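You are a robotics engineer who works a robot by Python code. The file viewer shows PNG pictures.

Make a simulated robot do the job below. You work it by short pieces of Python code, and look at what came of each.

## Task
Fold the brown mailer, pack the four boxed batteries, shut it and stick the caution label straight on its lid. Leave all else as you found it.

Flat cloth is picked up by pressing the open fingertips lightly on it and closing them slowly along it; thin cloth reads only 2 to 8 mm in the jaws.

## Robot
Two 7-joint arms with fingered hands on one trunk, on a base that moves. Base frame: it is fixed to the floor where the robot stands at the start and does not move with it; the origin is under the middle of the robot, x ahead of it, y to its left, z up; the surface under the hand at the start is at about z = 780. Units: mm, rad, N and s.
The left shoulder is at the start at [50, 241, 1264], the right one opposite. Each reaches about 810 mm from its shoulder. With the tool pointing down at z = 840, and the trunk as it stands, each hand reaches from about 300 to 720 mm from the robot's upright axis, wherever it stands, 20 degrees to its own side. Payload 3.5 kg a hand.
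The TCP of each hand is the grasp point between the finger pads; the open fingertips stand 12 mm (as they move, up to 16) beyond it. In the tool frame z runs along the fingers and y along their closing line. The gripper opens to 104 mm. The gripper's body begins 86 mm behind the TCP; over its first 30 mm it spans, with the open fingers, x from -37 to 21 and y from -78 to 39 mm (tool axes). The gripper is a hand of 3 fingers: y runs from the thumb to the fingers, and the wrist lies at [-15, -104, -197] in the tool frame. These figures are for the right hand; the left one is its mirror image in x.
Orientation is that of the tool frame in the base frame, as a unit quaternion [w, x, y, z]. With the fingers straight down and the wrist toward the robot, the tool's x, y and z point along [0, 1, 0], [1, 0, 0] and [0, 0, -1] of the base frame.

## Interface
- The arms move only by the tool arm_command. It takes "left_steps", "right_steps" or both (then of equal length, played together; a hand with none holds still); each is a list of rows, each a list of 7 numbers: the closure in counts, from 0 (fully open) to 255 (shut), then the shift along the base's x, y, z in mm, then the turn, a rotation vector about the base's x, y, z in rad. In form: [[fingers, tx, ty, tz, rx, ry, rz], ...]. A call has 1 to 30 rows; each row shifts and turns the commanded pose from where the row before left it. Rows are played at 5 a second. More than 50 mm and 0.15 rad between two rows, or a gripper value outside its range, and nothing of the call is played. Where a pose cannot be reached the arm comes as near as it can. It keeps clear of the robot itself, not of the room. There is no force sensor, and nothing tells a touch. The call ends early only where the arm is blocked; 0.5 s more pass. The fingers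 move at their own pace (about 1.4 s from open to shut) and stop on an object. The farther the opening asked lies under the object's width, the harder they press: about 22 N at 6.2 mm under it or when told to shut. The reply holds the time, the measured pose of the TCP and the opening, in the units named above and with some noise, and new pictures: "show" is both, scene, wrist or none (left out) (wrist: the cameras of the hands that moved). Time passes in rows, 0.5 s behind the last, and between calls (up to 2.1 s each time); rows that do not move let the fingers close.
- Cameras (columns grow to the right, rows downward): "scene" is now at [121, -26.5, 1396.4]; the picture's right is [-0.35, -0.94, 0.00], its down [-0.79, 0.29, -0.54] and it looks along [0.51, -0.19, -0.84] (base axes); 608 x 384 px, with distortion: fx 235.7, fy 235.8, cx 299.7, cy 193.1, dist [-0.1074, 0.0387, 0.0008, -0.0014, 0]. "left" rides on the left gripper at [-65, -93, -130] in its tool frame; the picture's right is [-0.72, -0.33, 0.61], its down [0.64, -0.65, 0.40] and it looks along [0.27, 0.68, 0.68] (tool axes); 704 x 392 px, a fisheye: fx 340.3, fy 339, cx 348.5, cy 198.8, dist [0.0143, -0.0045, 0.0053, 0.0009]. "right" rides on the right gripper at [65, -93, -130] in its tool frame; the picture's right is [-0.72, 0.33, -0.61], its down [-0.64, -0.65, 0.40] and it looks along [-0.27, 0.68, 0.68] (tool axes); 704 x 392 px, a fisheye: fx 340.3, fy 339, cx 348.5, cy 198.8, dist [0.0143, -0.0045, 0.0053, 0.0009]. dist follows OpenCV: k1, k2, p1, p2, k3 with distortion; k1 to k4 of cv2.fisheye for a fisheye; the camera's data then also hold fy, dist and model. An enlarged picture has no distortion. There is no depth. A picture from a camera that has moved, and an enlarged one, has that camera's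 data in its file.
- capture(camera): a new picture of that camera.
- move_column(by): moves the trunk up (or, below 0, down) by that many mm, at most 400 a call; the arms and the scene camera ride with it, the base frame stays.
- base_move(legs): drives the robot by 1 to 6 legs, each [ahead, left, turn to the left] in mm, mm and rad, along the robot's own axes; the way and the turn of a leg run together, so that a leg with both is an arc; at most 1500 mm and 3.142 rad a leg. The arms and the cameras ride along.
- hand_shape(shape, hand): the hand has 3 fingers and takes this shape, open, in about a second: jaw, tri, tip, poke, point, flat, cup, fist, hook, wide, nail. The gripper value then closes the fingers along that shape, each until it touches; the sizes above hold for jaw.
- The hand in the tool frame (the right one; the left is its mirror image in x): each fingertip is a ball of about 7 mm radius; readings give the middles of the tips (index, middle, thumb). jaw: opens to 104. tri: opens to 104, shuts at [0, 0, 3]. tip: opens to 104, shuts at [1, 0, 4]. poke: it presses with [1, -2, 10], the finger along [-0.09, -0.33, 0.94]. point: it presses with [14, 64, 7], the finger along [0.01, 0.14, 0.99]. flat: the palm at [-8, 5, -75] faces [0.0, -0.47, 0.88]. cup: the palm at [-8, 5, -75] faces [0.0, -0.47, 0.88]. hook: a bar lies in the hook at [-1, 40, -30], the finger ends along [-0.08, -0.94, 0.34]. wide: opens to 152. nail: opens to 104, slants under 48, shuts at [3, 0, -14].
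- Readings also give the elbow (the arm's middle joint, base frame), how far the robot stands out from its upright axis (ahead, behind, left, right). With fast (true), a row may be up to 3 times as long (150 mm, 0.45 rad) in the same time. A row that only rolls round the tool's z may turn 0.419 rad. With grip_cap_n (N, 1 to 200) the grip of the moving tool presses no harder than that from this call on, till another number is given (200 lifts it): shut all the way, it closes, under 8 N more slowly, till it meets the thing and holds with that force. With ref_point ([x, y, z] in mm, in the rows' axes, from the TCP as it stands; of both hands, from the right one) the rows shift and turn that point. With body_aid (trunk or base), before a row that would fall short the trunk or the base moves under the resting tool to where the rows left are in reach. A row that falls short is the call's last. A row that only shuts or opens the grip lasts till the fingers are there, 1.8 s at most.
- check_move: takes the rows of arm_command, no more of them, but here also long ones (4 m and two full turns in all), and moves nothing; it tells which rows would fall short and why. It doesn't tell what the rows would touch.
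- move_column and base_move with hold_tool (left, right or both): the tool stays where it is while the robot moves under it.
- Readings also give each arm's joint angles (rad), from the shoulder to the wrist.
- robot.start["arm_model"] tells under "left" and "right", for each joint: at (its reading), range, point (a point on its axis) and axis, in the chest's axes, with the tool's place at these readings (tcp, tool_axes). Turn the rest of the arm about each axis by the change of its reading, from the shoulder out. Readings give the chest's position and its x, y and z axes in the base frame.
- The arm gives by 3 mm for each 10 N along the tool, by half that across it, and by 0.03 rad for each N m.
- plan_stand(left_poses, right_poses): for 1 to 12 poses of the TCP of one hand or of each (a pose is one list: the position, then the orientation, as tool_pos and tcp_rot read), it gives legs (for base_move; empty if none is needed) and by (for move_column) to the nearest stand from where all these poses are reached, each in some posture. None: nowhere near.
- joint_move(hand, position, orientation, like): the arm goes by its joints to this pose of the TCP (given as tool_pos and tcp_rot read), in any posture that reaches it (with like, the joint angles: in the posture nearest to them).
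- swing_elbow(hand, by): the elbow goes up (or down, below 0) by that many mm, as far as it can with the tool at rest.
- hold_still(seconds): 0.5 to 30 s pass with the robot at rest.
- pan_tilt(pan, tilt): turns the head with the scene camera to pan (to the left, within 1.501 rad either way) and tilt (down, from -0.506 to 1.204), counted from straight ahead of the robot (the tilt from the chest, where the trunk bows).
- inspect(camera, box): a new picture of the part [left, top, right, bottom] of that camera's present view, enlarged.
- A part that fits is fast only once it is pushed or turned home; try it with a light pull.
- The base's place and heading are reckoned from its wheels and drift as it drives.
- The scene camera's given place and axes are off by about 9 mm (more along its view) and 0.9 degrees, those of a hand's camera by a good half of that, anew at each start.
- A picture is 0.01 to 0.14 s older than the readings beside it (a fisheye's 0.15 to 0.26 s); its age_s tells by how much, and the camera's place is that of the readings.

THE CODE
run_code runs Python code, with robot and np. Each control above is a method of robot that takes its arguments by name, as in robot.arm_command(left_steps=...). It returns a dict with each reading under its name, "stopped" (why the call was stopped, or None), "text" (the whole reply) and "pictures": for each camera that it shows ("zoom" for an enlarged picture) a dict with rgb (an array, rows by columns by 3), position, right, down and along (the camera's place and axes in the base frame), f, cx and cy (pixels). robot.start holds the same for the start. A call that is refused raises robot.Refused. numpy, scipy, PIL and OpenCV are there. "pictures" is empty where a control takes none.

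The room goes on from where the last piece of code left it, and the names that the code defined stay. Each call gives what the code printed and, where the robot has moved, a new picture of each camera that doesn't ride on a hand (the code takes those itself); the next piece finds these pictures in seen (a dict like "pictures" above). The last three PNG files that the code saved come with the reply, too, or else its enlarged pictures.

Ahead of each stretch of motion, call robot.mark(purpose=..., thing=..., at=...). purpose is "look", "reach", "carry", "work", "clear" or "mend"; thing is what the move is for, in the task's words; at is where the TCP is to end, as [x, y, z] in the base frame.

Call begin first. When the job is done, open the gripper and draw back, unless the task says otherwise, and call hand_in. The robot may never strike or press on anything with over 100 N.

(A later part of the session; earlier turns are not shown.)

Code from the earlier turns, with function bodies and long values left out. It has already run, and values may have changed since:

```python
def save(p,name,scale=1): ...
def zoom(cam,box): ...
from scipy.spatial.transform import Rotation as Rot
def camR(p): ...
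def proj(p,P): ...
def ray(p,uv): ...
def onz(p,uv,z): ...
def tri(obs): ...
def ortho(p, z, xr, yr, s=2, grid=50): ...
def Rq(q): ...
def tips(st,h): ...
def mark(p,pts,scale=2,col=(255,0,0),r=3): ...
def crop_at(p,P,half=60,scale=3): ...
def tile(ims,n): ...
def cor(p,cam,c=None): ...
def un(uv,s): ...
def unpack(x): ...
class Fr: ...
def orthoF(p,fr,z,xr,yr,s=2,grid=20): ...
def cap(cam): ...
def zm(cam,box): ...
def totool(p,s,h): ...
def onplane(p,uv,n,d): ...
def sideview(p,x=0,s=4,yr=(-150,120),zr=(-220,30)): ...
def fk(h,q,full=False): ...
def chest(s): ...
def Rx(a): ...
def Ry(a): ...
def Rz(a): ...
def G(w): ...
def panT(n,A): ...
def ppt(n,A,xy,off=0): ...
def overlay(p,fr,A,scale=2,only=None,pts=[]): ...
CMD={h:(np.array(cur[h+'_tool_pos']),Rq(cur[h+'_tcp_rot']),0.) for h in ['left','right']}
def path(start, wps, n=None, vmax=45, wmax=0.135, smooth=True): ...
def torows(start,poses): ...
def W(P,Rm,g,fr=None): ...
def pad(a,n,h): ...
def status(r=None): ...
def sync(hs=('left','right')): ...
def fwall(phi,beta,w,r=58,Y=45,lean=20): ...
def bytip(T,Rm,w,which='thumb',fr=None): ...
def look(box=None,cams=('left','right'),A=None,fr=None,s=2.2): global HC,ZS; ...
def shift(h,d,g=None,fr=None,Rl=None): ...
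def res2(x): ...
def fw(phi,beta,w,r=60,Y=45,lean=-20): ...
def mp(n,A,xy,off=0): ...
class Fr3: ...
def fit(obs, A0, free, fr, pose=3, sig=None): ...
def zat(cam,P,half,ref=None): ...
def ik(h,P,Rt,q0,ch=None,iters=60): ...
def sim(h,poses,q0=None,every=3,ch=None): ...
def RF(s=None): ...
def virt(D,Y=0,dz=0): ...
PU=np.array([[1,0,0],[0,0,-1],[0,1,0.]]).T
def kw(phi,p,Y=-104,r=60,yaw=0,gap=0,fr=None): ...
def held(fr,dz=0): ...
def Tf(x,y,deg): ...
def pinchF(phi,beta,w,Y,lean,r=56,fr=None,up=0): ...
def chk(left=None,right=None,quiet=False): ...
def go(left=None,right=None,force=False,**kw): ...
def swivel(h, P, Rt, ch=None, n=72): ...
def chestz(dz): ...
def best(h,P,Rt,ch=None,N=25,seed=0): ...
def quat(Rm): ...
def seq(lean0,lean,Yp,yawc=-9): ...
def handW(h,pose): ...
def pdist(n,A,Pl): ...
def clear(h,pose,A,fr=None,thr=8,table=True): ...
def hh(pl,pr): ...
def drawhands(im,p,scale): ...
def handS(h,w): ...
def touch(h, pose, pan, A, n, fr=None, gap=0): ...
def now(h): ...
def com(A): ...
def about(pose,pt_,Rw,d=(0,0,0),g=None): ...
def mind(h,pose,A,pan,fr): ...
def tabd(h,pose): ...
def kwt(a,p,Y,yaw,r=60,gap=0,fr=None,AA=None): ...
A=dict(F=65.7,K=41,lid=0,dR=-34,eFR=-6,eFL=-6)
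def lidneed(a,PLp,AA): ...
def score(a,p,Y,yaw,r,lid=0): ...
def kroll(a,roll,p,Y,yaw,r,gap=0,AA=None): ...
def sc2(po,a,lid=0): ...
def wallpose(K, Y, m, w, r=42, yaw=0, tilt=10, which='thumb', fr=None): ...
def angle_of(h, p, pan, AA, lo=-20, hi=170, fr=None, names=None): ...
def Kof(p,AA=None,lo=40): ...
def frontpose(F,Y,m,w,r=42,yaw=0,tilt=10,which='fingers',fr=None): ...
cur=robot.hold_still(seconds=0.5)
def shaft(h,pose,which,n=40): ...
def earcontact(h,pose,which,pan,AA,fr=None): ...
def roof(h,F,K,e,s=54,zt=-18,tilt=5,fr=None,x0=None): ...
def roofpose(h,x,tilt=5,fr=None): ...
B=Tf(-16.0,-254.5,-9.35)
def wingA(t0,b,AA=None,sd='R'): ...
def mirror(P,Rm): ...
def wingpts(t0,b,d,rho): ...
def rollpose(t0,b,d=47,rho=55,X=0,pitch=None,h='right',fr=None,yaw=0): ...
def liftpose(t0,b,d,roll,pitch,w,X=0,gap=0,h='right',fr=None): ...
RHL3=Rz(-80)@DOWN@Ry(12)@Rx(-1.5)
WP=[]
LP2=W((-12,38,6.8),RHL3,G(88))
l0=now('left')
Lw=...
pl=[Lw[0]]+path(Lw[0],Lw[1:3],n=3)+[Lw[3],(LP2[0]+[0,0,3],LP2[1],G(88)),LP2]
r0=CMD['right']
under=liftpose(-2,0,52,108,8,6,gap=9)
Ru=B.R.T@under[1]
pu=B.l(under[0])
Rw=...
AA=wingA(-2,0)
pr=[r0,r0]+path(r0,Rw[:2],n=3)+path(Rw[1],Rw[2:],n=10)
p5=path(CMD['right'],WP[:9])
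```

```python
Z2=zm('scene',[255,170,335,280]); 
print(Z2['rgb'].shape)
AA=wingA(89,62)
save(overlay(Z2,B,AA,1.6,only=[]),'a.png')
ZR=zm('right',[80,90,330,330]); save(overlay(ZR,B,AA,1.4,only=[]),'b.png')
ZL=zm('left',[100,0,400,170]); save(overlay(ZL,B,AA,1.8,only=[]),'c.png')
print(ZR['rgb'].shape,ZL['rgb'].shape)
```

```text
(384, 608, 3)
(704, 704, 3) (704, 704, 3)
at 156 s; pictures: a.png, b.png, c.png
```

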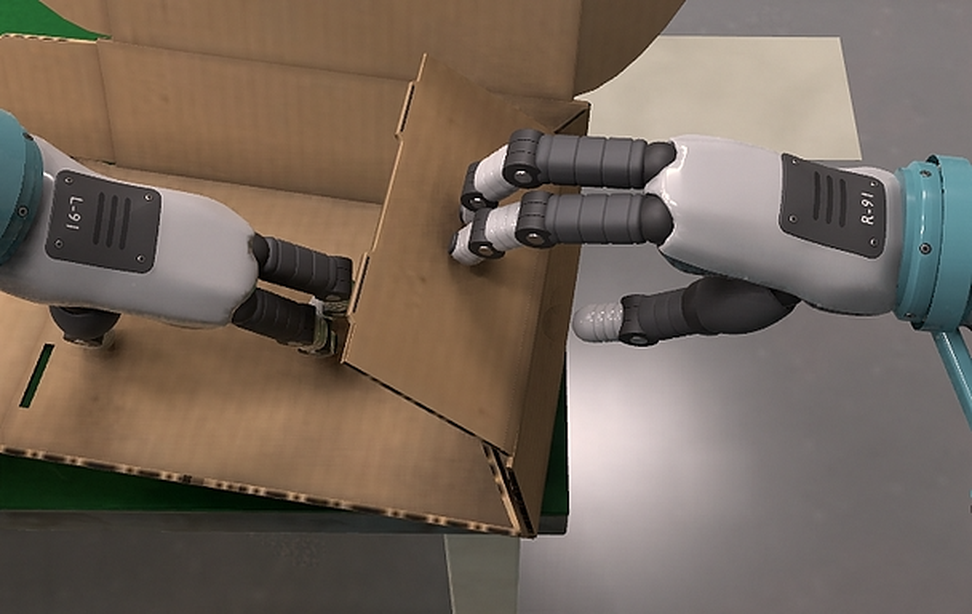

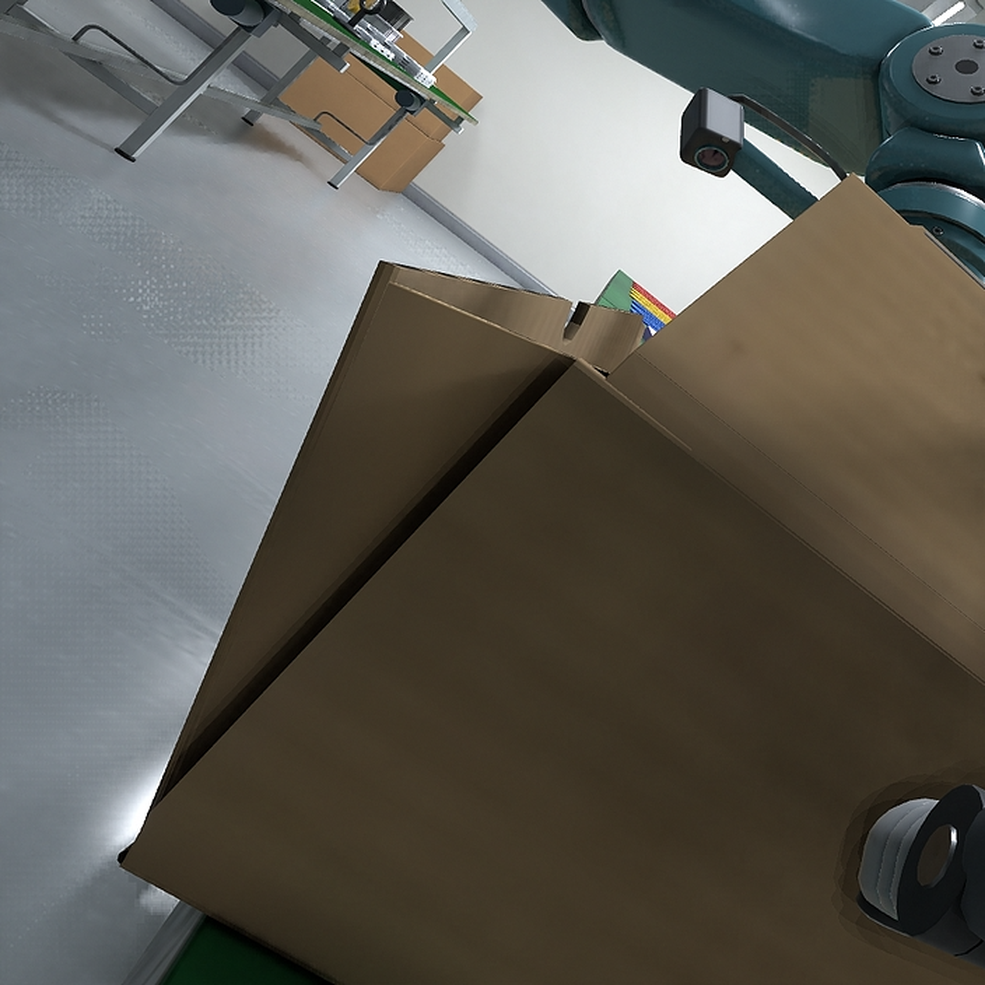

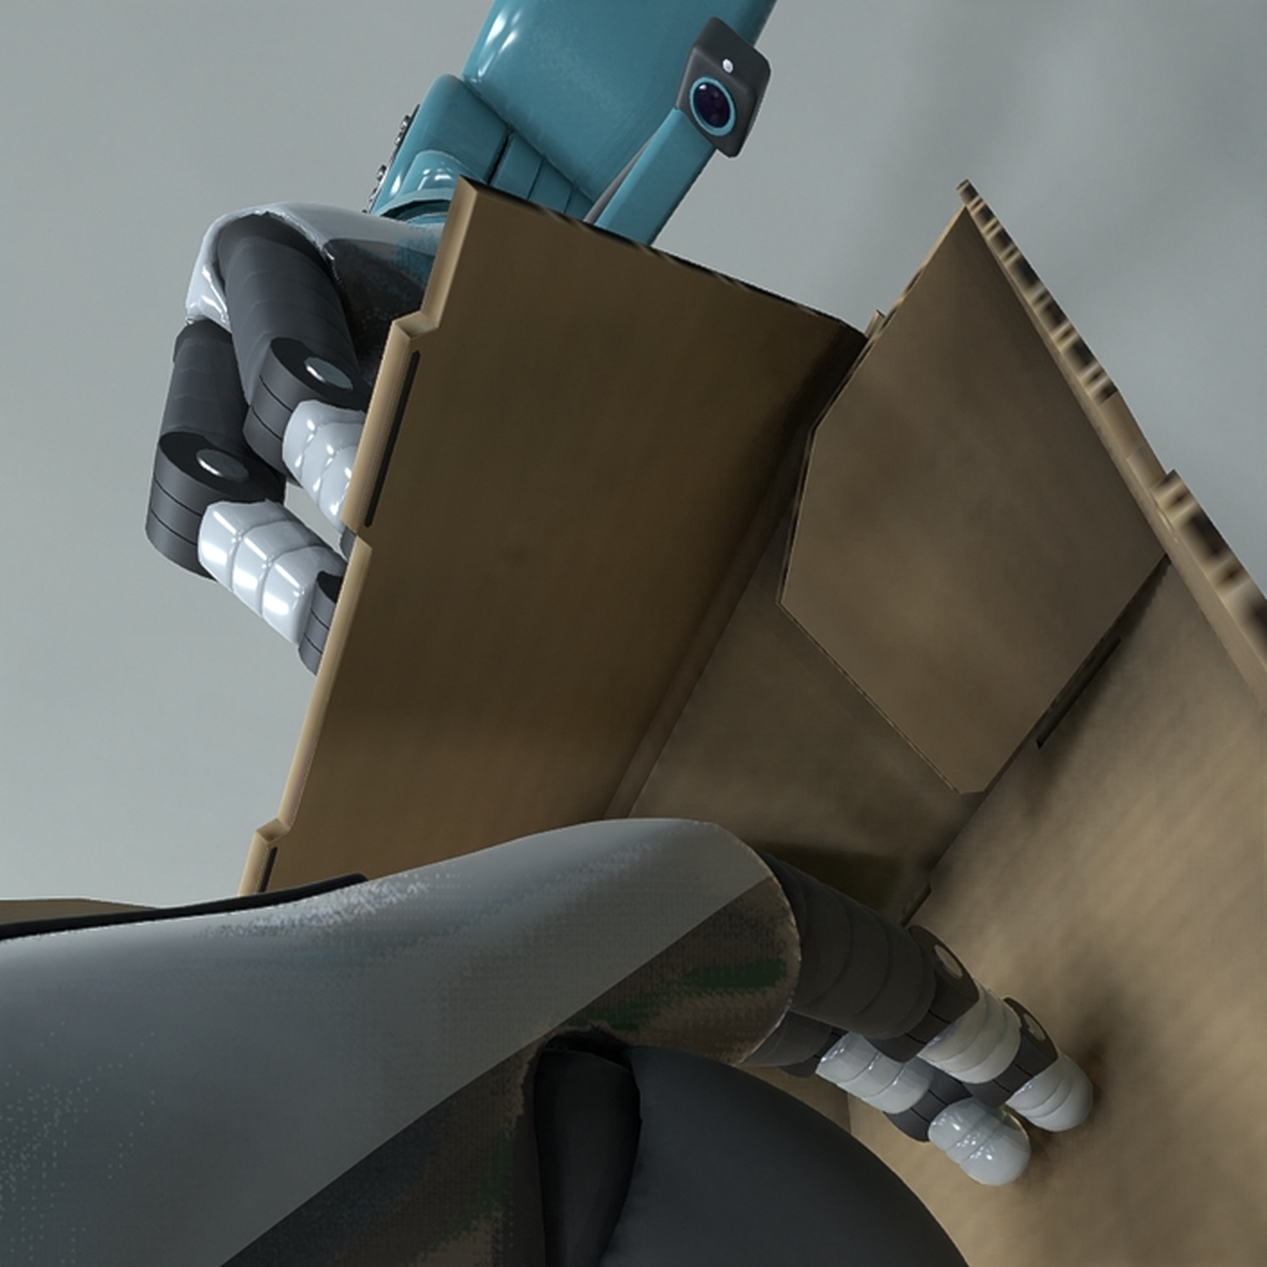

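```python
obs=[(ZL,1.8,'iR',(-71.5,-283),(464,181)),(ZL,1.8,'F',(-155,-119),(964,181)),(ZL,1.8,'eFR',(-137,-192),(781,602)),(ZL,1.8,'eFR',(-150,-167),(810,432)),(ZL,1.8,'eFR',(-85,-192),(960,792)),(ZL,1.8,'oR',(-79,-201),(877,314)),(ZL,1.8,'iR',(-26,-283),(362,541)),(ZL,1.8,'iR',(26,-283),(284,826)),
(ZR,1.4,'F',(-155,-119),(385,262)),(ZR,1.4,'oR',(-79,-201),(574,359)),(ZR,1.4,'oR',(-79,-122),(124,861)),(ZR,1.4,'iR',(-71.5,-283),(852,174)),(ZR,1.4,'iR',(-75,-207),(636,352)),
(Z2,1.6,'iR',(-71.5,-283),(343,362)),(Z2,1.6,'iR',(71.5,-283),(425,53)),(Z2,1.6,'oR',(-79,-201),(512,467)),(Z2,1.6,'F',(-155,-119),(530,535)),(Z2,1.6,'K',(155.5,-119),(588,100))]
f_,A_=fit(obs,AA,['F','K','eFR','oR','tR','iR'],B)
save(overlay(Z2,f_,A_,1.6),'a.png');save(overlay(ZR,f_,A_,1.4),'b.png');save(overlay(ZL,f_,A_,1.8),'c.png')
```

```text
res [0.5 2.1 0.9 1.3 1.6 2.2 0.6 0.9 3.  1.5 2.1 2.4 1.6 2.  1.8 2.6 5.2 0.4]
pose in T [ -15.4 -254.9    0. ] yaw -9.0 pitch,roll [0. 0.] {'F': 72.3, 'K': 73.1, 'lid': 0.0, 'dR': -34.6, 'eFR': 120.2, 'eFL': -6.0, 'eKR': 90.0, 'oR': 97.8, 'tR': 12.4, 'iR': 29.8}
at 156 s; pictures: a.png, b.png, c.png
```

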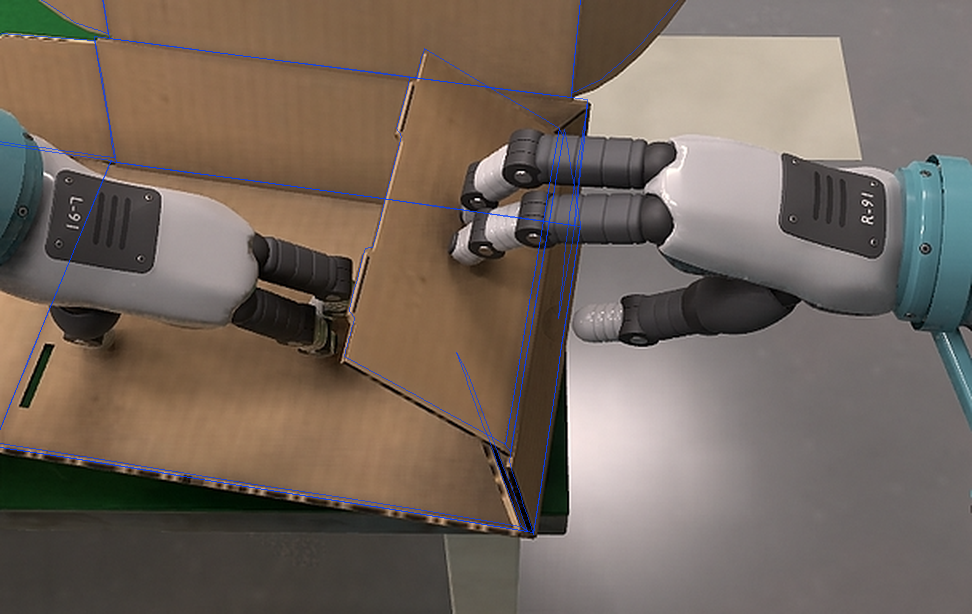

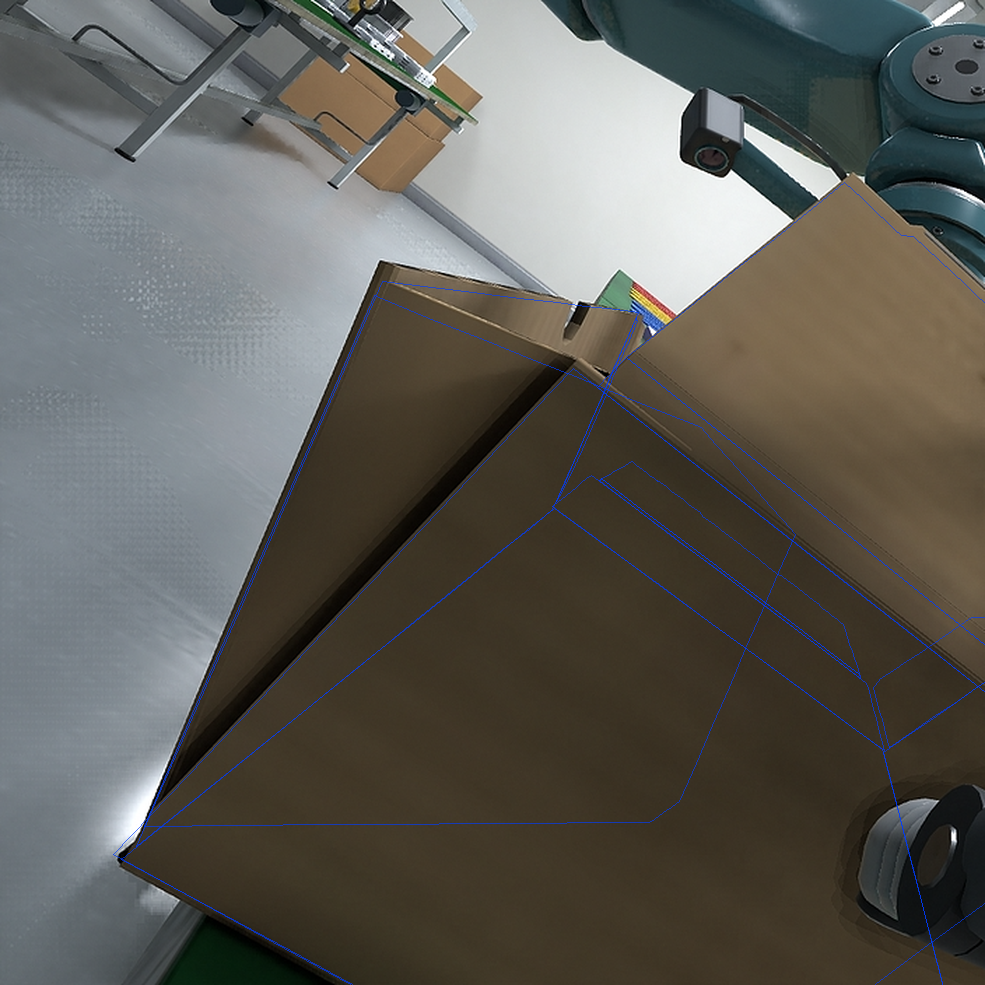

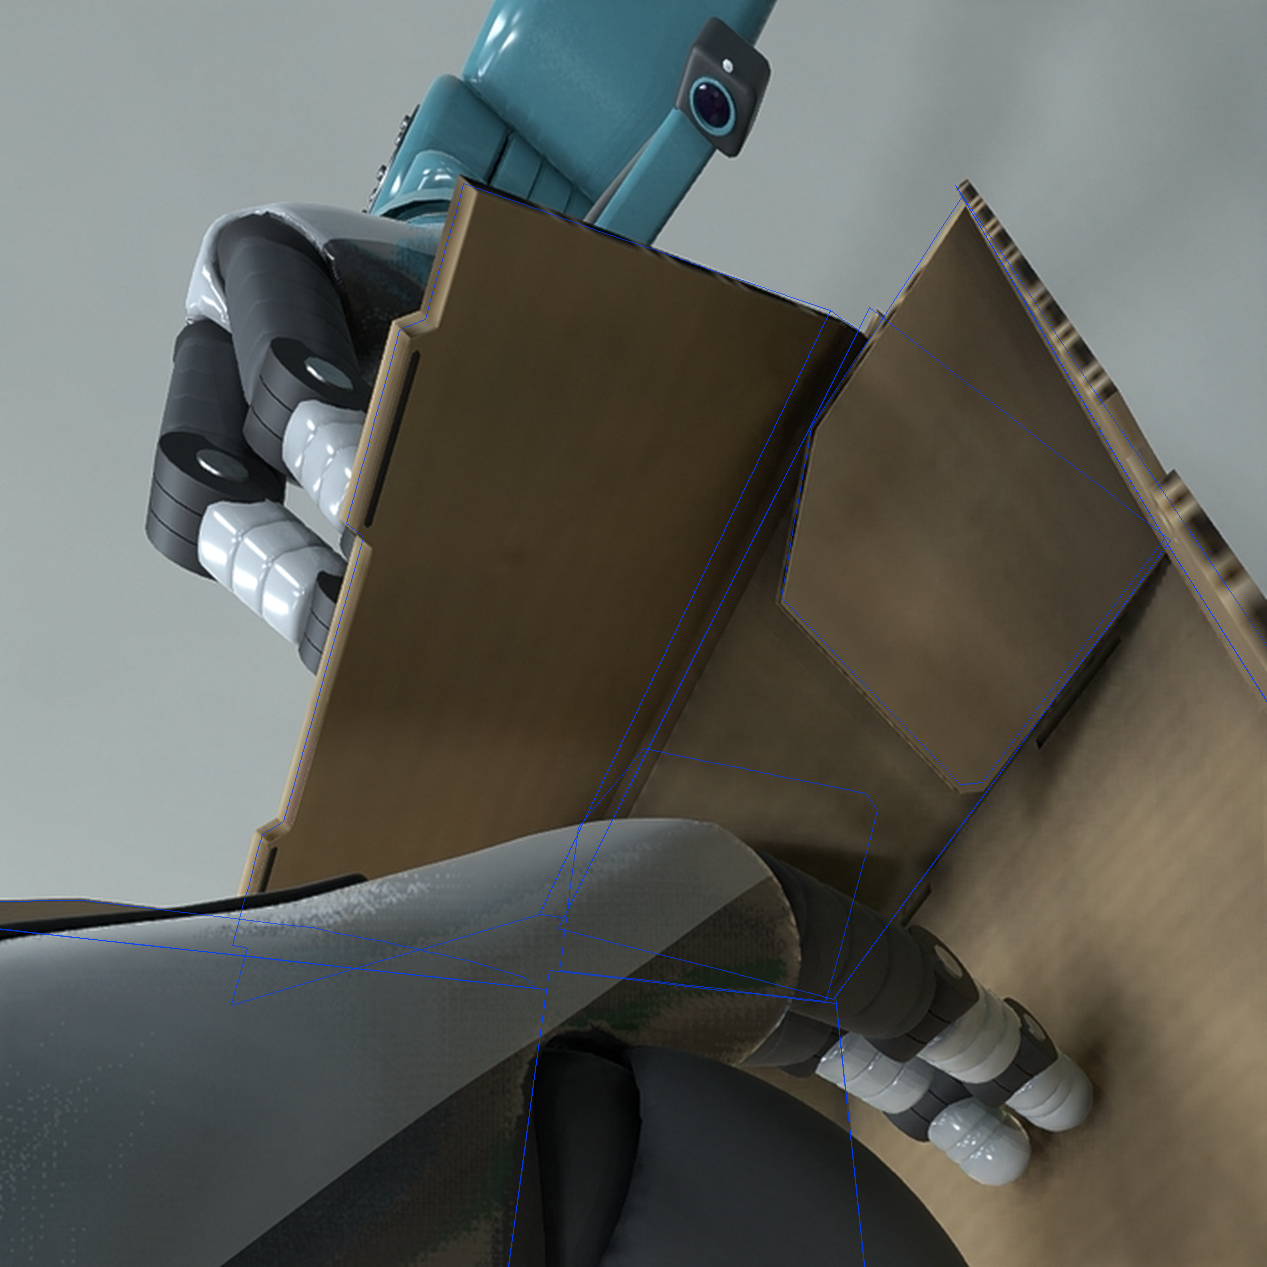

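```python
B=Tf(-15.8,-254.6,-9.2)
W2=[]
for t0,b,d,rho in [(92,54,38,57),(87,68,37,58),(87,88,36,58),(88,115,34,56),(89,135,33,53),(89,155,32,48),(89.5,172,33,44),(89.5,178,40,38),(90,180,50,29)]:
    p,pt,w=rollpose(t0,b,d,rho); W2.append(p); AA=wingA(t0,b)
    print(t0,b,B.l(p[0]).round(0),'pitch',round(pt),'w',round(w),clear('right',p,AA,thr=4),round(mind('left',now('left'),AA,'iR',B)))
p6=path(CMD['right'],W2[:3],n=7)
go(right=p6)
def peek(AA):
    global Z2,ZR,ZL
    Z2=zm('scene',[255,170,335,280]); ZR=zm('right',[80,90,330,330]); ZL=zm('left',[100,0,400,170])
    on=['eFR','eKR','oR','tR','iR','F']
    save(overlay(Z2,B,AA,1.6,only=on),'a.png');save(overlay(ZR,B,AA,1.4,only=on),'b.png');save(overlay(ZL,B,AA,1.5,only=on),'c.png')
peek(wingA(87,88))
```

```text
92 54 [  -1. -112.   89.] pitch 36 w 52 ['oR-:thb0 2', 'iR-:mid0 0'] 60
87 68 [  -2. -116.   86.] pitch 40 w 49 ['oR-:thb0 1', 'iR-:mid0 0'] 57
87 88 [  -2. -112.   81.] pitch 52 w 45 ['oR-:thb0 1', 'iR-:mid0 0'] 40
88 115 [  -2. -110.   71.] pitch 67 w 37 ['oR-:thb0 1', 'iR-:mid0 0'] 31
89 135 [  -2. -110.   64.] pitch 76 w 30 ['oR-:thb0 0', 'iR-:mid0 0'] 43
89 155 [  -2. -114.   57.] pitch 79 w 21 ['oR-:thb0 0', 'iR-:mid0 0'] 63
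89.5 172 [  -2. -117.   51.] pitch 82 w 13 ['oR-:thb0 0', 'iR-:mid0 -0'] 84
89.5 178 [  -1. -118.   44.] pitch 87 w 9 ['oR-:thb0 0', 'iR-:idx0 0'] 92
90 180 [  -2. -118.   34.] pitch 91 w 8 ['eKR+:mid0 4', 'oR-:thb0 0', 'iR-:mid0 0'] 94
left B [-11.1  39.   13.8] err [1.1 0.9 7. ] rot [ 0.5 -0.1  0.2] open 89.4 q [ 0.58  0.65 -0.73  1.8   1.17 -1.11 -0.98]
   tips [[-7.1, -10.4, 8.5], [8.3, -9.5, 13.3], [-18.7, 90.6, 9.1]]
right B [  -1.7 -113.    82.4] err [-0.2 -0.9  1.6] rot [ 0.4  0.1 -0.2] open 42.2 q [ 0.39  0.4  -0.48  1.72  1.6  -1.   -1.16]
   tips [[-7.5, -89.9, 96.8], [9.8, -87.8, 97.7], [-2.0, -130.9, 65.5]]
at 158 s; pictures: scene, a.png, b.png, c.png
```

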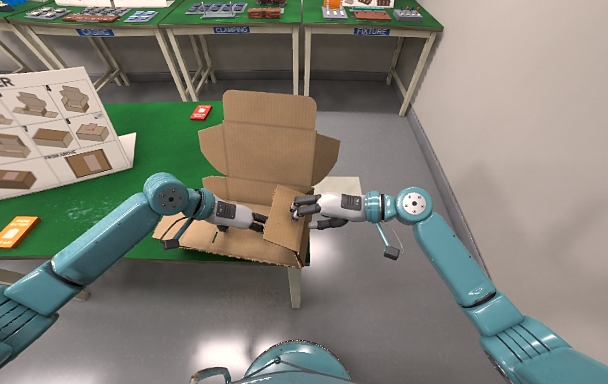

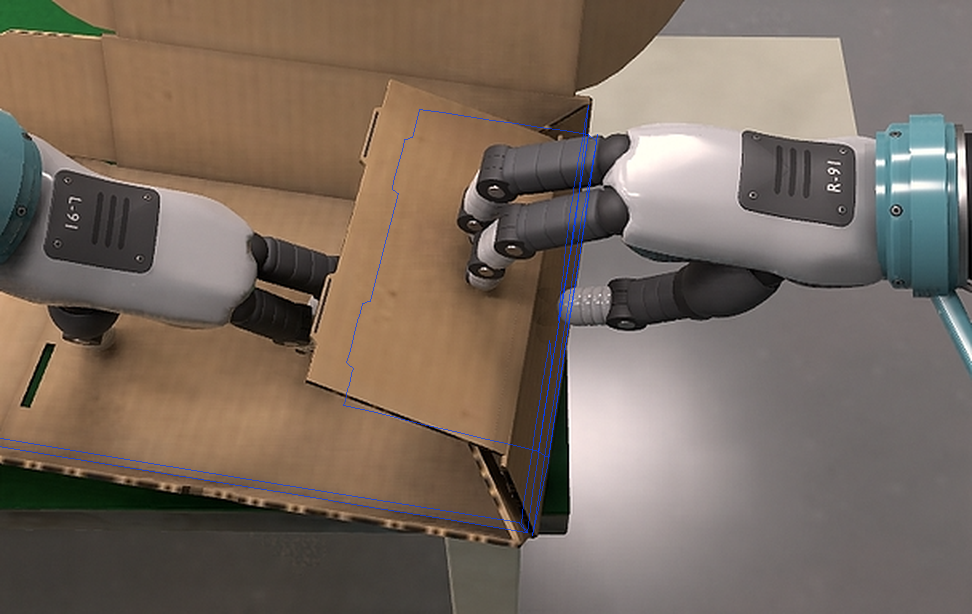

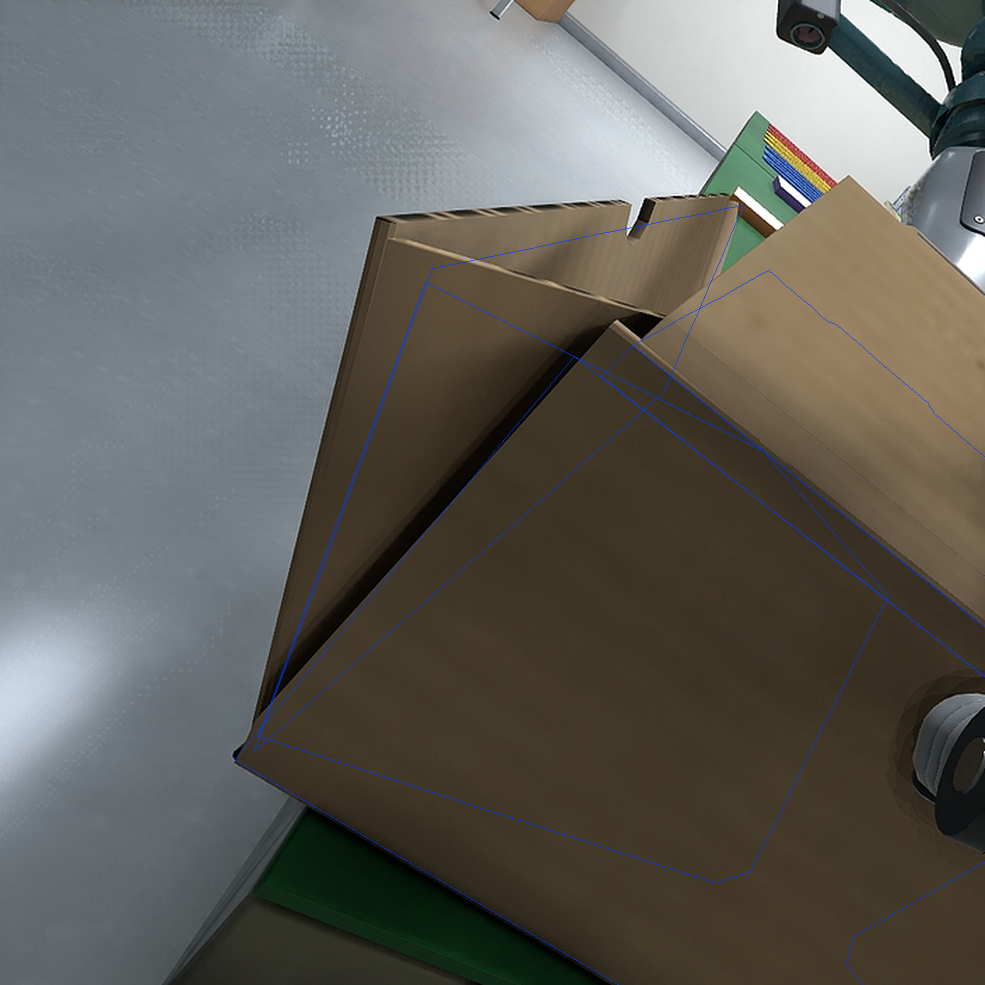

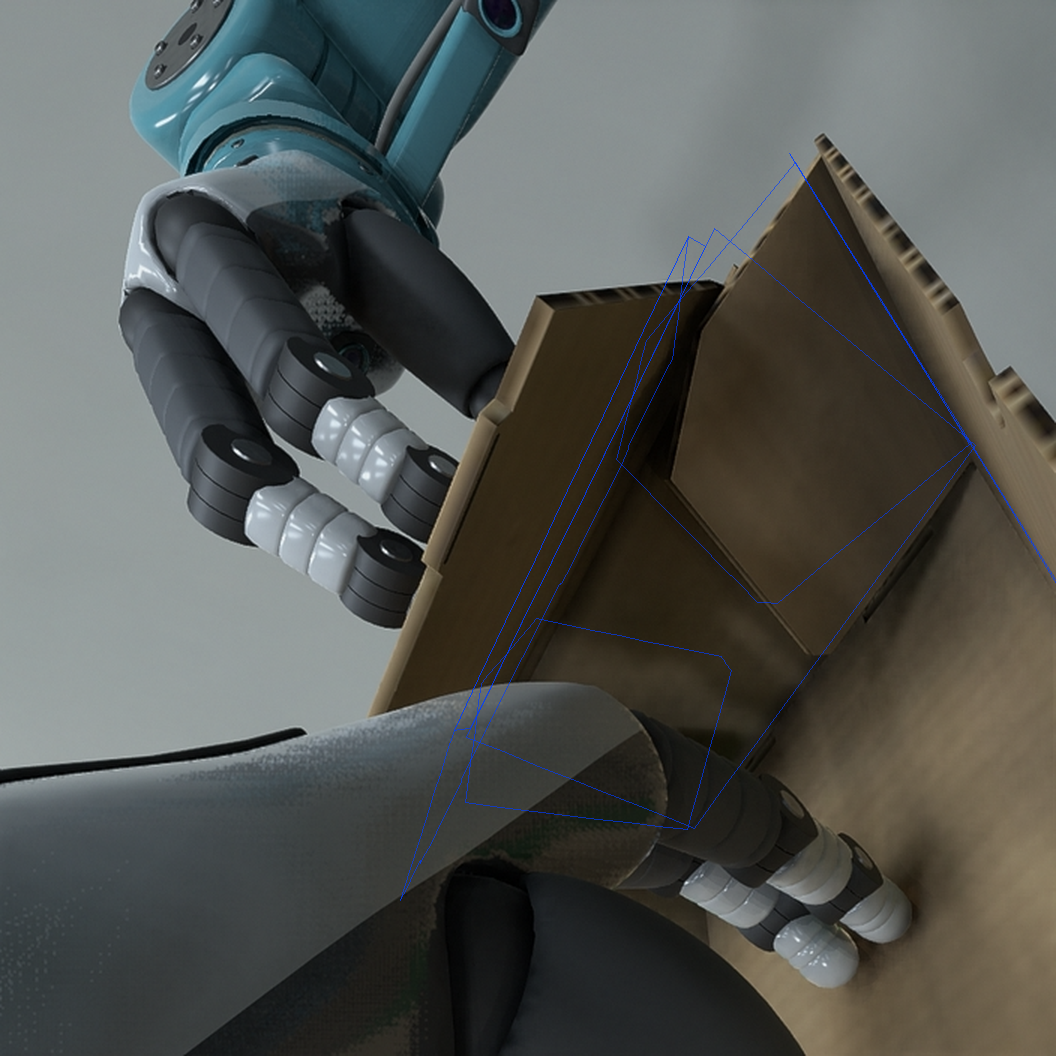

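```python
obs=[(ZL,1.5,'iR',(-71.5,-283),(541,296)),(ZL,1.5,'F',(-155,-119),(820,135)),(ZL,1.5,'eFR',(-137,-192),(669,478)),(ZL,1.5,'eFR',(-150,-167),(701,329)),(ZL,1.5,'eFR',(-85,-192),(811,656)),(ZL,1.5,'oR',(-79,-201),(735,265)),(ZL,1.5,'iR',(-26,-283),(433,573)),
(ZR,1.4,'F',(-155,-119),(380,218)),(ZR,1.4,'oR',(-79,-201),(616,321)),(ZR,1.4,'oR',(-79,-122),(238,760)),(ZR,1.4,'iR',(-71.5,-283),(848,177)),(ZR,1.4,'iR',(-75,-207),(662,319)),
(Z2,1.6,'iR',(-71.5,-283),(307,381)),(Z2,1.6,'iR',(71.5,-283),(389,80)),(Z2,1.6,'oR',(-79,-201),(504,467)),(Z2,1.6,'F',(-155,-119),(522,545)),(Z2,1.6,'K',(155.5,-119),(590,97))]
f_,A_=fit(obs,dict(wingA(100,60),eFR=125),['F','K','eFR','oR','tR','iR'],B)
print(cur['right_fingertips'])
for t in B.l(tips(cur,'right')):
    T=panT('iR',A_); q=(f_.l(B.w(t))-T[:3,3])@T[:3,:3]; print(q.round(1), abs(q[1])-205.8)
```

```text
res [0.1 2.2 1.6 1.9 2.8 2.9 2.1 4.7 2.8 0.7 4.3 1.3 1.7 1.3 3.1 3.  0.6]
pose in T [ -15.6 -254.5    0. ] yaw -9.3 pitch,roll [0. 0.] {'F': 69.0, 'K': 70.3, 'lid': 0.0, 'dR': -34.6, 'eFR': 127.5, 'eFL': -6.0, 'eKR': 90.0, 'oR': 100.4, 'tR': 15.5, 'iR': 42.8}
[[5.9, 27.1, 3.0], [-11.4, 29.3, 3.6], [0.2, -24.5, 2.2]]
[  -7.4 -224.    -5.7] 18.16920167566343
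[   9.9 -226.2   -5.8] 20.429622250162453
[  -1.8 -174.4    8.6] -31.418638913902896
at 158 s; pictures: none, as the robot has not moved
```

```python
def tippose(f,t,X=0,h='right',fr=None):
    f=np.array([0,f[0]-121.27,f[1]]);t=np.array([0,t[0]-121.27,t[1]])
    D=f-t; L=np.linalg.norm(D); p=90-np.degrees(np.arctan2(D[2],D[1])); Rm=Rx(-p)@Ry(-180)@PU
    P=(f+t)/2-Rm@np.array([-1.5,-0.5,3.5])+[X,0,0]
    if h=='left': P,Rm=mirror(P,Rm)
    return W(P,Rm,G(L-15),fr)
S=[tippose((33,105),(-11,62)),tippose((41,120),(-11,58)),tippose((54.5,136.5),(-11,52)),tippose((67,126),(-12,50)),tippose((72,106),(-12,48))]
for p in S: print(B.l(p[0]).round(0),p[2],hh(now('left'),p),round(swivel('right',p[0],p[1])))
robot.mark(purpose='mend',thing='mailer: take the right inner wall nearer its end, so the outer wall comes back upright',at=S[-1][0].round().tolist())
p7=path(CMD['right'],S[:3],n=6)+path(S[2],S[3:],n=5)
go(right=p7)
peek(dict(wingA(90,78),F=69,K=70))
```

```text
[  -2. -112.   86.] 141.0 (78, 'mid2', 'mid0') 433
[  -1. -109.   92.] 93.0 (77, 'mid2', 'idx0') 443
[  -1. -102.   97.] 30.0 (72, 'palmB0', 'idx0') 445
[ -1. -96.  91.] 23.0 (56, 'midE', 'idx0') 432
[ -2. -93.  80.] 41.0 (43, 'mid2', 'idx0') 423
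left B [-11.9  37.2  14.5] err [ 0.2 -0.9  7.7] rot [ 0.  -0.2  0.1] open 87.0 q [ 0.58  0.65 -0.73  1.8   1.18 -1.11 -0.98]
   tips [[-7.6, -11.9, 10.7], [8.4, -9.8, 14.1], [-19.5, 89.7, 10.4]]
right B [ -1.7 -93.   82.3] err [-0.2 -0.1  2.1] rot [ 0.5 -0.1  0.1] open 88.1 q [ 0.45  0.39 -0.56  1.72  1.51 -0.97 -1.06]
   tips [[-7.0, -49.0, 109.7], [8.8, -45.7, 112.6], [-1.4, -133.1, 50.8]]
at 161 s; pictures: scene, a.png, b.png, c.png
```

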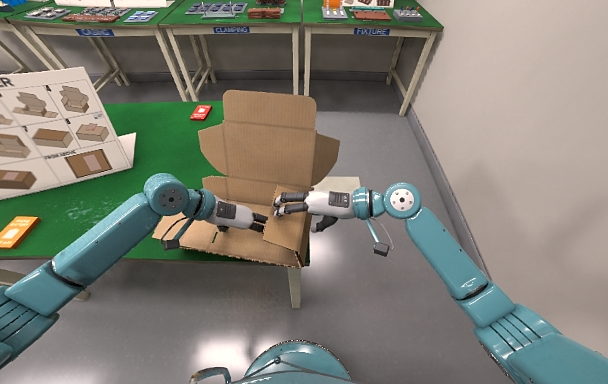

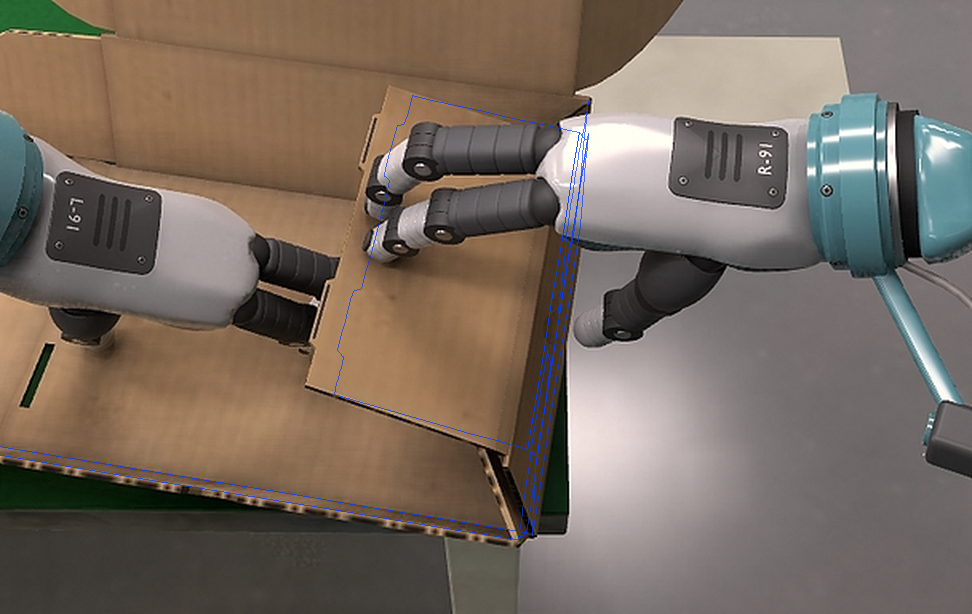

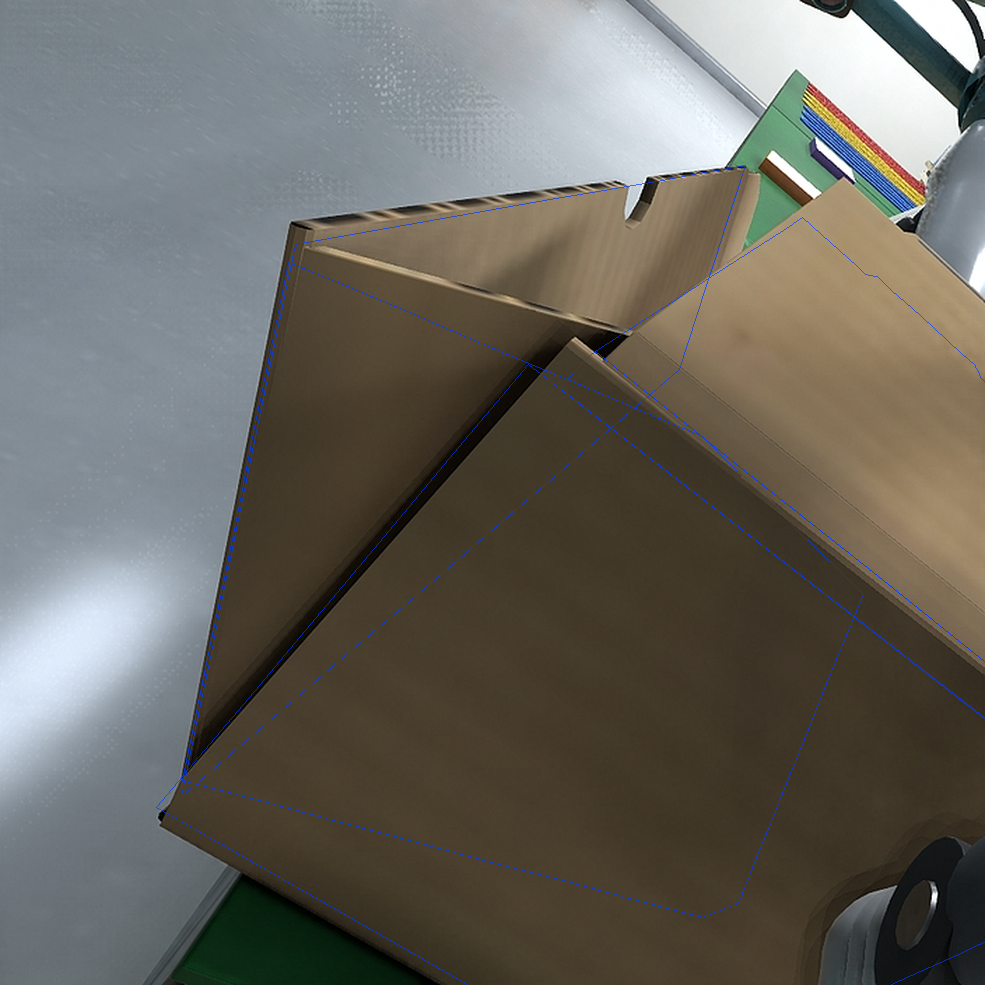

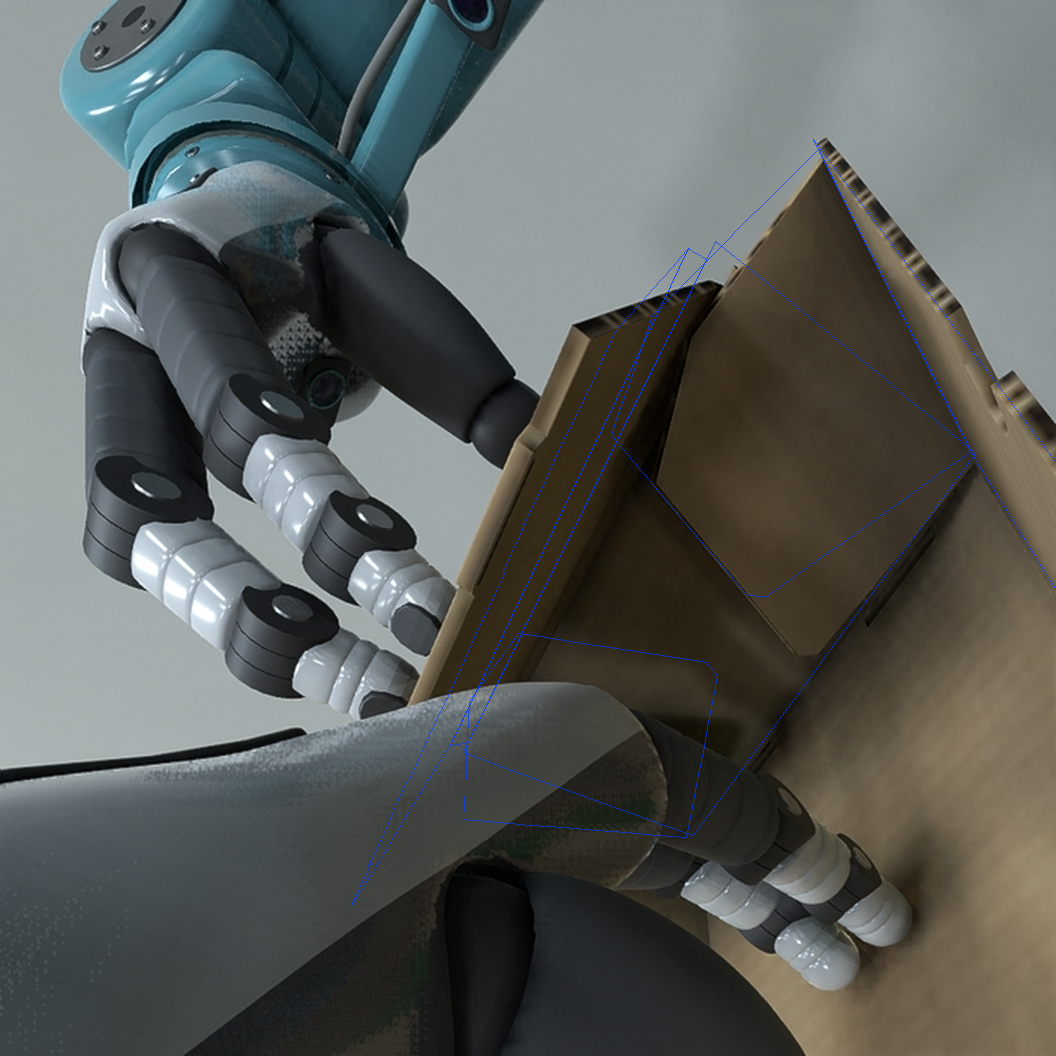

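```python
print(cur['right_fingertips'],cur['stands out'],cur['robot x, y, heading'])
def mir(p,fr=None):
    fr=fr or B; P,Rm=mirror(fr.l(p[0]),fr.R.T@p[1]); return W(P,Rm,p[2],fr)
A.update(F=70,K=71,eFR=84,eKR=84,oR=50,tR=10,iR=18,eKL=0,eFL=-6)
for tl,r in [(14,46),(18,46)]:
    print('tilt',tl)
    for t in [(-160,-46,2),(-159,0,14),(-142,41,50),(-105,47,52),(-82,31,22)]:
        p=mir(wallpose(78,*t,r=r,tilt=tl)); AA=dict(A,K=78); e,nm=angle_of('left',p,'eKL',AA,names=['thb','pal'])
        print(t,B.l(p[0]).round(0),e,clear('left',p,dict(AA,eKL=e or 0),thr=10),round(swivel('left',p[0],p[1])))
    for t in [(-168,-52,4),(-157,14,26),(-125,47,57),(-84,31,21)]:
        p=mir(frontpose(80,*t,r=r,tilt=tl)); AA=dict(A,F=80); e,nm=angle_of('left',p,'eFL',AA,names=['idx','mid'])
        print(t,B.l(p[0]).round(0),e,clear('left',p,dict(AA,eFL=e or 0,eKL=84),thr=10),round(swivel('left',p[0],p[1])))
```

```text
[[5.2, 51.7, 2.9], [-10.6, 56.1, 2.4], [-0.1, -51.0, 2.7]] [478.0, 240.0, 485.0, 413.0] [-210.0, -705.0, -0.221]
tilt 14
(-160, -46, 2) [141. 163.  35.] -16.0 ['eKL-:thb1 1'] 617
(-159, 0, 14) [102. 162.  44.] 20.0 ['eKL-:thb1 0'] 584
(-142, 41, 50) [ 79. 145.  49.] 71.0 ['eKL-:thb0 0'] 558
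(-105, 47, 52) [ 74. 108.  50.] 117.0 ['eKL-:thb0 0'] 538
(-82, 31, 22) [75. 85. 49.] 151.0 ['K-:mid0 -2', 'eKL-:thb0 0'] 530
(-168, -52, 4) [-146.  171.   37.] None [] 481
(-157, 14, 26) [-92. 160.  46.] 33.0 ['eFL-:idx0 0'] 488
(-125, 47, 57) [-74. 128.  49.] 94.0 ['eFL-:idx0 0'] 477
(-84, 31, 21) [-72.  87.  50.] 150.0 ['F-:thb0 -4', 'eFL-:idx0 1'] 458
tilt 18
(-160, -46, 2) [141. 163.  36.] -16.0 ['eKL-:thb1 1'] 611
(-159, 0, 14) [102. 162.  44.] 20.0 ['eKL-:thb1 0'] 578
(-142, 41, 50) [ 79. 145.  49.] 71.0 ['eKL-:thb0 0'] 552
(-105, 47, 52) [ 75. 108.  50.] 117.0 ['eKL-:thb0 0'] 532
(-82, 31, 22) [76. 85. 50.] 151.0 ['K-:idx0 -2', 'eKL-:thb0 0', 'dL-:palmA0 10'] 524
(-168, -52, 4) [-146.  171.   37.] None [] 469
(-157, 14, 26) [-92. 160.  47.] 34.0 ['eFL-:idx0 1'] 476
(-125, 47, 57) [-74. 128.  50.] 95.0 ['eFL-:idx0 0'] 464
(-84, 31, 21) [-72.  87.  50.] 150.0 ['F-:thb0 -4', 'eFL-:idx0 0'] 446
at 161 s; pictures: none, as the robot has not moved
```

```python
for yw in [-15,15]:
    p=mir(wallpose(76,-172,-40,2,r=46,tilt=16,yaw=yw)); e,nm=angle_of('left',p,'eKL',dict(A,K=71),names=['thb','pal'])
    print(yw,B.l(p[0]).round(0),e,nm,clear('left',p,dict(A,K=71),thr=12),round(swivel('left',p[0],p[1])))
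RP2=mir(W((-12,38,6.8),RHL3,G(88)))
pp=(RP2[0]+[0,0,6.5],RP2[1],RP2[2])
print(clear('right',pp,A,thr=25),round(swivel('right',pp[0],pp[1])),ik('right',pp[0],pp[1],cur['right_joint angles'])[0].round(2))
```

```text
-15 [135. 177.  35.] -3.0 thb1 ['eKL-:thb1 4'] 563
15 [137. 172.  35.] -14.0 thb1 ['TABLE:mid2 10'] 670
['base+:thb0 -0', 'oR+:thb0 24', 'TABLE:thb0 2'] 422 [ 0.58  0.14 -0.92  1.72  0.45 -1.17 -0.32]
at 161 s; pictures: none, as the robot has not moved
```

```python
Rr=[tippose((66,124),(-12,52)),tippose((42,141),(-14,60)),tippose((10,146),(-32,84)),tippose((-25,145),(-62,104)),tippose((-48,154),(-80,126)),tippose((-54,180),(-86,160))]
pr1=path(CMD['right'],Rr,n=8)
Rp=B.R.T@RP2[1]
from scipy.spatial.transform import Slerp
def mixR(R0,R1,t): return Slerp([0,1],Rot.from_matrix([R0,R1]))(t).as_matrix()
R6=B.R.T@Rr[-1][1]
Rw2=[W((-6,-125,180),mixR(R6,Rp,0.55),G(55)),W((-11,-52,135),Rp,G(85)),W((-12,-38,60),Rp,G(88)),W((-12,-38,22),Rp,G(88))]
pr2=path(Rr[-1],Rw2,n=9)+[W((-12,-38,12),Rp,G(88)),RP2]
def lw(*a,**k): return mir(wallpose(*a,**k))
LS=lw(76,-172,-40,2,r=46,tilt=16,yaw=-18)
R0=B.R.T@CMD['left'][1]; R1=B.R.T@LS[1]
Lw=[W((-12,38,22),R0,G(88)),W((-14,48,70),mixR(R0,R1,0.08),G(70)),W((-10,110,118),mixR(R0,R1,0.35),G(30)),W((25,195,105),mixR(R0,R1,0.7),G(6)),W((85,226,68),mixR(R0,R1,0.95),G(2)),W((132,214,42),R1,G(2)),LS]
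pl2=[Lw[0]]+path(Lw[0],Lw[1:],n=14)
pl1=[CMD['left']]*6
PLs=pl1+pl2; PRs=pr1+pr2; n=max(len(PLs),len(PRs)); PLs=PLs+[PLs[-1]]*(n-len(PLs)); PRs=PRs+[PRs[-1]]*(n-len(PRs))
for i in range(n):
    print(i,B.l(PLs[i][0]).round(0),clear('left',PLs[i],A,thr=12),round(swivel('left',*PLs[i][:2])),'|',B.l(PRs[i][0]).round(0),clear('right',PRs[i],A,thr=12) if i>6 else '',hh(PLs[i],PRs[i])[0])
sim('left',PLs);sim('right',PRs);chk(PLs,PRs)
```

```text
0 [-12.  38.   7.] ['base+:thb0 -7', 'TABLE:thb0 -5'] 412 | [ -1. -96.  89.]  56
1 [-12.  38.   7.] ['base+:thb0 -7', 'TABLE:thb0 -5'] 412 | [  -2. -101.   96.]  70
2 [-12.  38.   7.] ['base+:thb0 -7', 'TABLE:thb0 -5'] 412 | [  -1. -110.  103.]  87
3 [-12.  38.   7.] ['base+:thb0 -7', 'TABLE:thb0 -5'] 412 | [  -1. -125.  113.]  107
4 [-12.  38.   7.] ['base+:thb0 -7', 'TABLE:thb0 -5'] 412 | [  -1. -148.  121.]  131
5 [-12.  38.   7.] ['base+:thb0 -7', 'TABLE:thb0 -5'] 412 | [  -2. -175.  131.]  158
6 [-12.  38.  22.] ['base+:thb0 8', 'TABLE:thb0 11'] 404 | [  -2. -189.  150.]  172
7 [-14.  48.  69.] [] 390 | [  -1. -193.  173.] [] 181
8 [-15.  62.  91.] [] 391 | [  -3. -174.  178.] [] 171
9 [-14.  80. 107.] [] 396 | [  -4. -152.  180.] [] 164
10 [-12. 100. 116.] [] 406 | [  -6. -129.  180.] [] 160
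11 [ -8. 118. 118.] [] 419 | [  -8. -100.  173.] [] 150
12 [ -4. 139. 116.] [] 434 | [-10. -67. 153.] [] 136
13 [  2. 161. 114.] [] 451 | [-11. -50. 129.] [] 135
14 [ 11. 180. 110.] [] 467 | [-12. -41.  95.] [] 149
15 [ 23. 194. 106.] [] 481 | [-12. -38.  57.] [] 164
16 [ 38. 203.  99.] [] 494 | [-12. -38.  22.] ['base+:thb0 8', 'TABLE:thb0 11'] 180
17 [ 54. 212.  89.] [] 507 | [-12. -38.  12.] ['base+:thb0 -2', 'TABLE:thb0 1'] 190
18 [ 75. 222.  74.] [] 524 | [-12. -38.   7.] ['base+:thb0 -7', 'TABLE:thb0 -5'] 203
19 [118. 224.  50.] [] 557 | [-12. -38.   7.] ['base+:thb0 -7', 'TABLE:thb0 -5'] 218
20 [135. 178.  35.] ['eKL-:thb1 2'] 553 | [-12. -38.   7.] ['base+:thb0 -7', 'TABLE:thb0 -5'] 187
0 [ 0.57  0.65 -0.73  1.77  1.18 -1.1  -1.01] err 0.000 reach 411
3 [ 0.57  0.65 -0.73  1.77  1.18 -1.1  -1.01] err 0.000 reach 411
6 [ 0.59  0.66 -0.72  1.81  1.19 -1.13 -0.97] err 0.000 reach 404
9 [ 0.57  0.78 -0.48  1.85  1.49 -1.18 -0.63] err 0.000 reach 396
12 [ 0.47  0.83 -0.3   1.66  1.73 -1.13 -0.47] err 0.000 reach 434
15 [ 0.45  0.81 -0.23  1.4   1.86 -1.09 -0.27] err 0.000 reach 481
18 [ 0.54  0.7  -0.25  1.11  1.88 -0.99 -0.01] err 0.000 reach 524
20 [ 0.69  0.5  -0.34  0.85  1.82 -0.87  0.04] err 0.000 reach 552
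0 [ 0.41  0.37 -0.5   1.69  1.65 -0.97 -1.2 ] err 0.000 reach 429
3 [ 0.31  0.35 -0.34  1.63  1.96 -1.07 -1.48] err 0.000 reach 441
6 [ 0.38  0.64 -0.35  1.9   1.8  -1.05 -1.07] err 0.000 reach 384
9 [ 0.68  0.65 -0.61  2.11  1.32 -1.1  -0.46] err 0.000 reach 336
12 [ 0.9   0.33 -0.94  2.03  0.79 -1.35 -0.07] err 0.000 reach 355
15 [ 0.81  0.24 -1.1   1.82  0.57 -1.2  -0.08] err 0.000 reach 402
18 [ 0.74  0.24 -1.13  1.71  0.52 -1.06 -0.13] err 0.000 reach 425
20 [ 0.74  0.24 -1.13  1.71  0.52 -1.06 -0.13] err 0.000 reach 425
21 rows: ['every row is in reach']
at 161 s; pictures: scene
```

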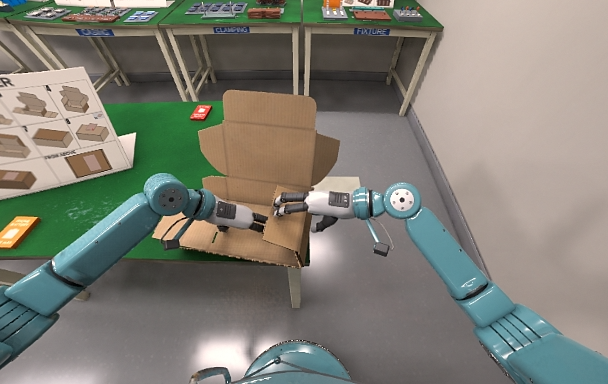

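```python
robot.mark(purpose='mend',thing='mailer: let the right side wall back, to hold the front and back walls upright first',at=pr1[-1][0].round().tolist())
go(right=pr1)
look([130,90,430,310],['right','left'],A,B)
```

```text
left B [-11.7  37.4  14.5] err [ 0.4 -0.7  7.7] rot [ 0.  -0.3  0.3] open 87.0 q [ 0.58  0.65 -0.73  1.8   1.18 -1.11 -0.98]
   tips [[-6.8, -12.8, 11.1], [8.9, -9.5, 14.1], [-19.7, 89.6, 11.4]]
right B [  -1.7 -192.5  171.6] err [-0.2  0.2 -1.6] rot [ 0.1 -0.3 -0. ] open 22.7 q [ 0.48  0.69 -0.39  2.    1.69 -1.08 -0.86]
   tips [[-7.6, -174.6, 178.4], [8.9, -175.4, 177.0], [-1.8, -206.7, 158.2]]
at 164 s; pictures: scene, a.png, b.png, c.png
```

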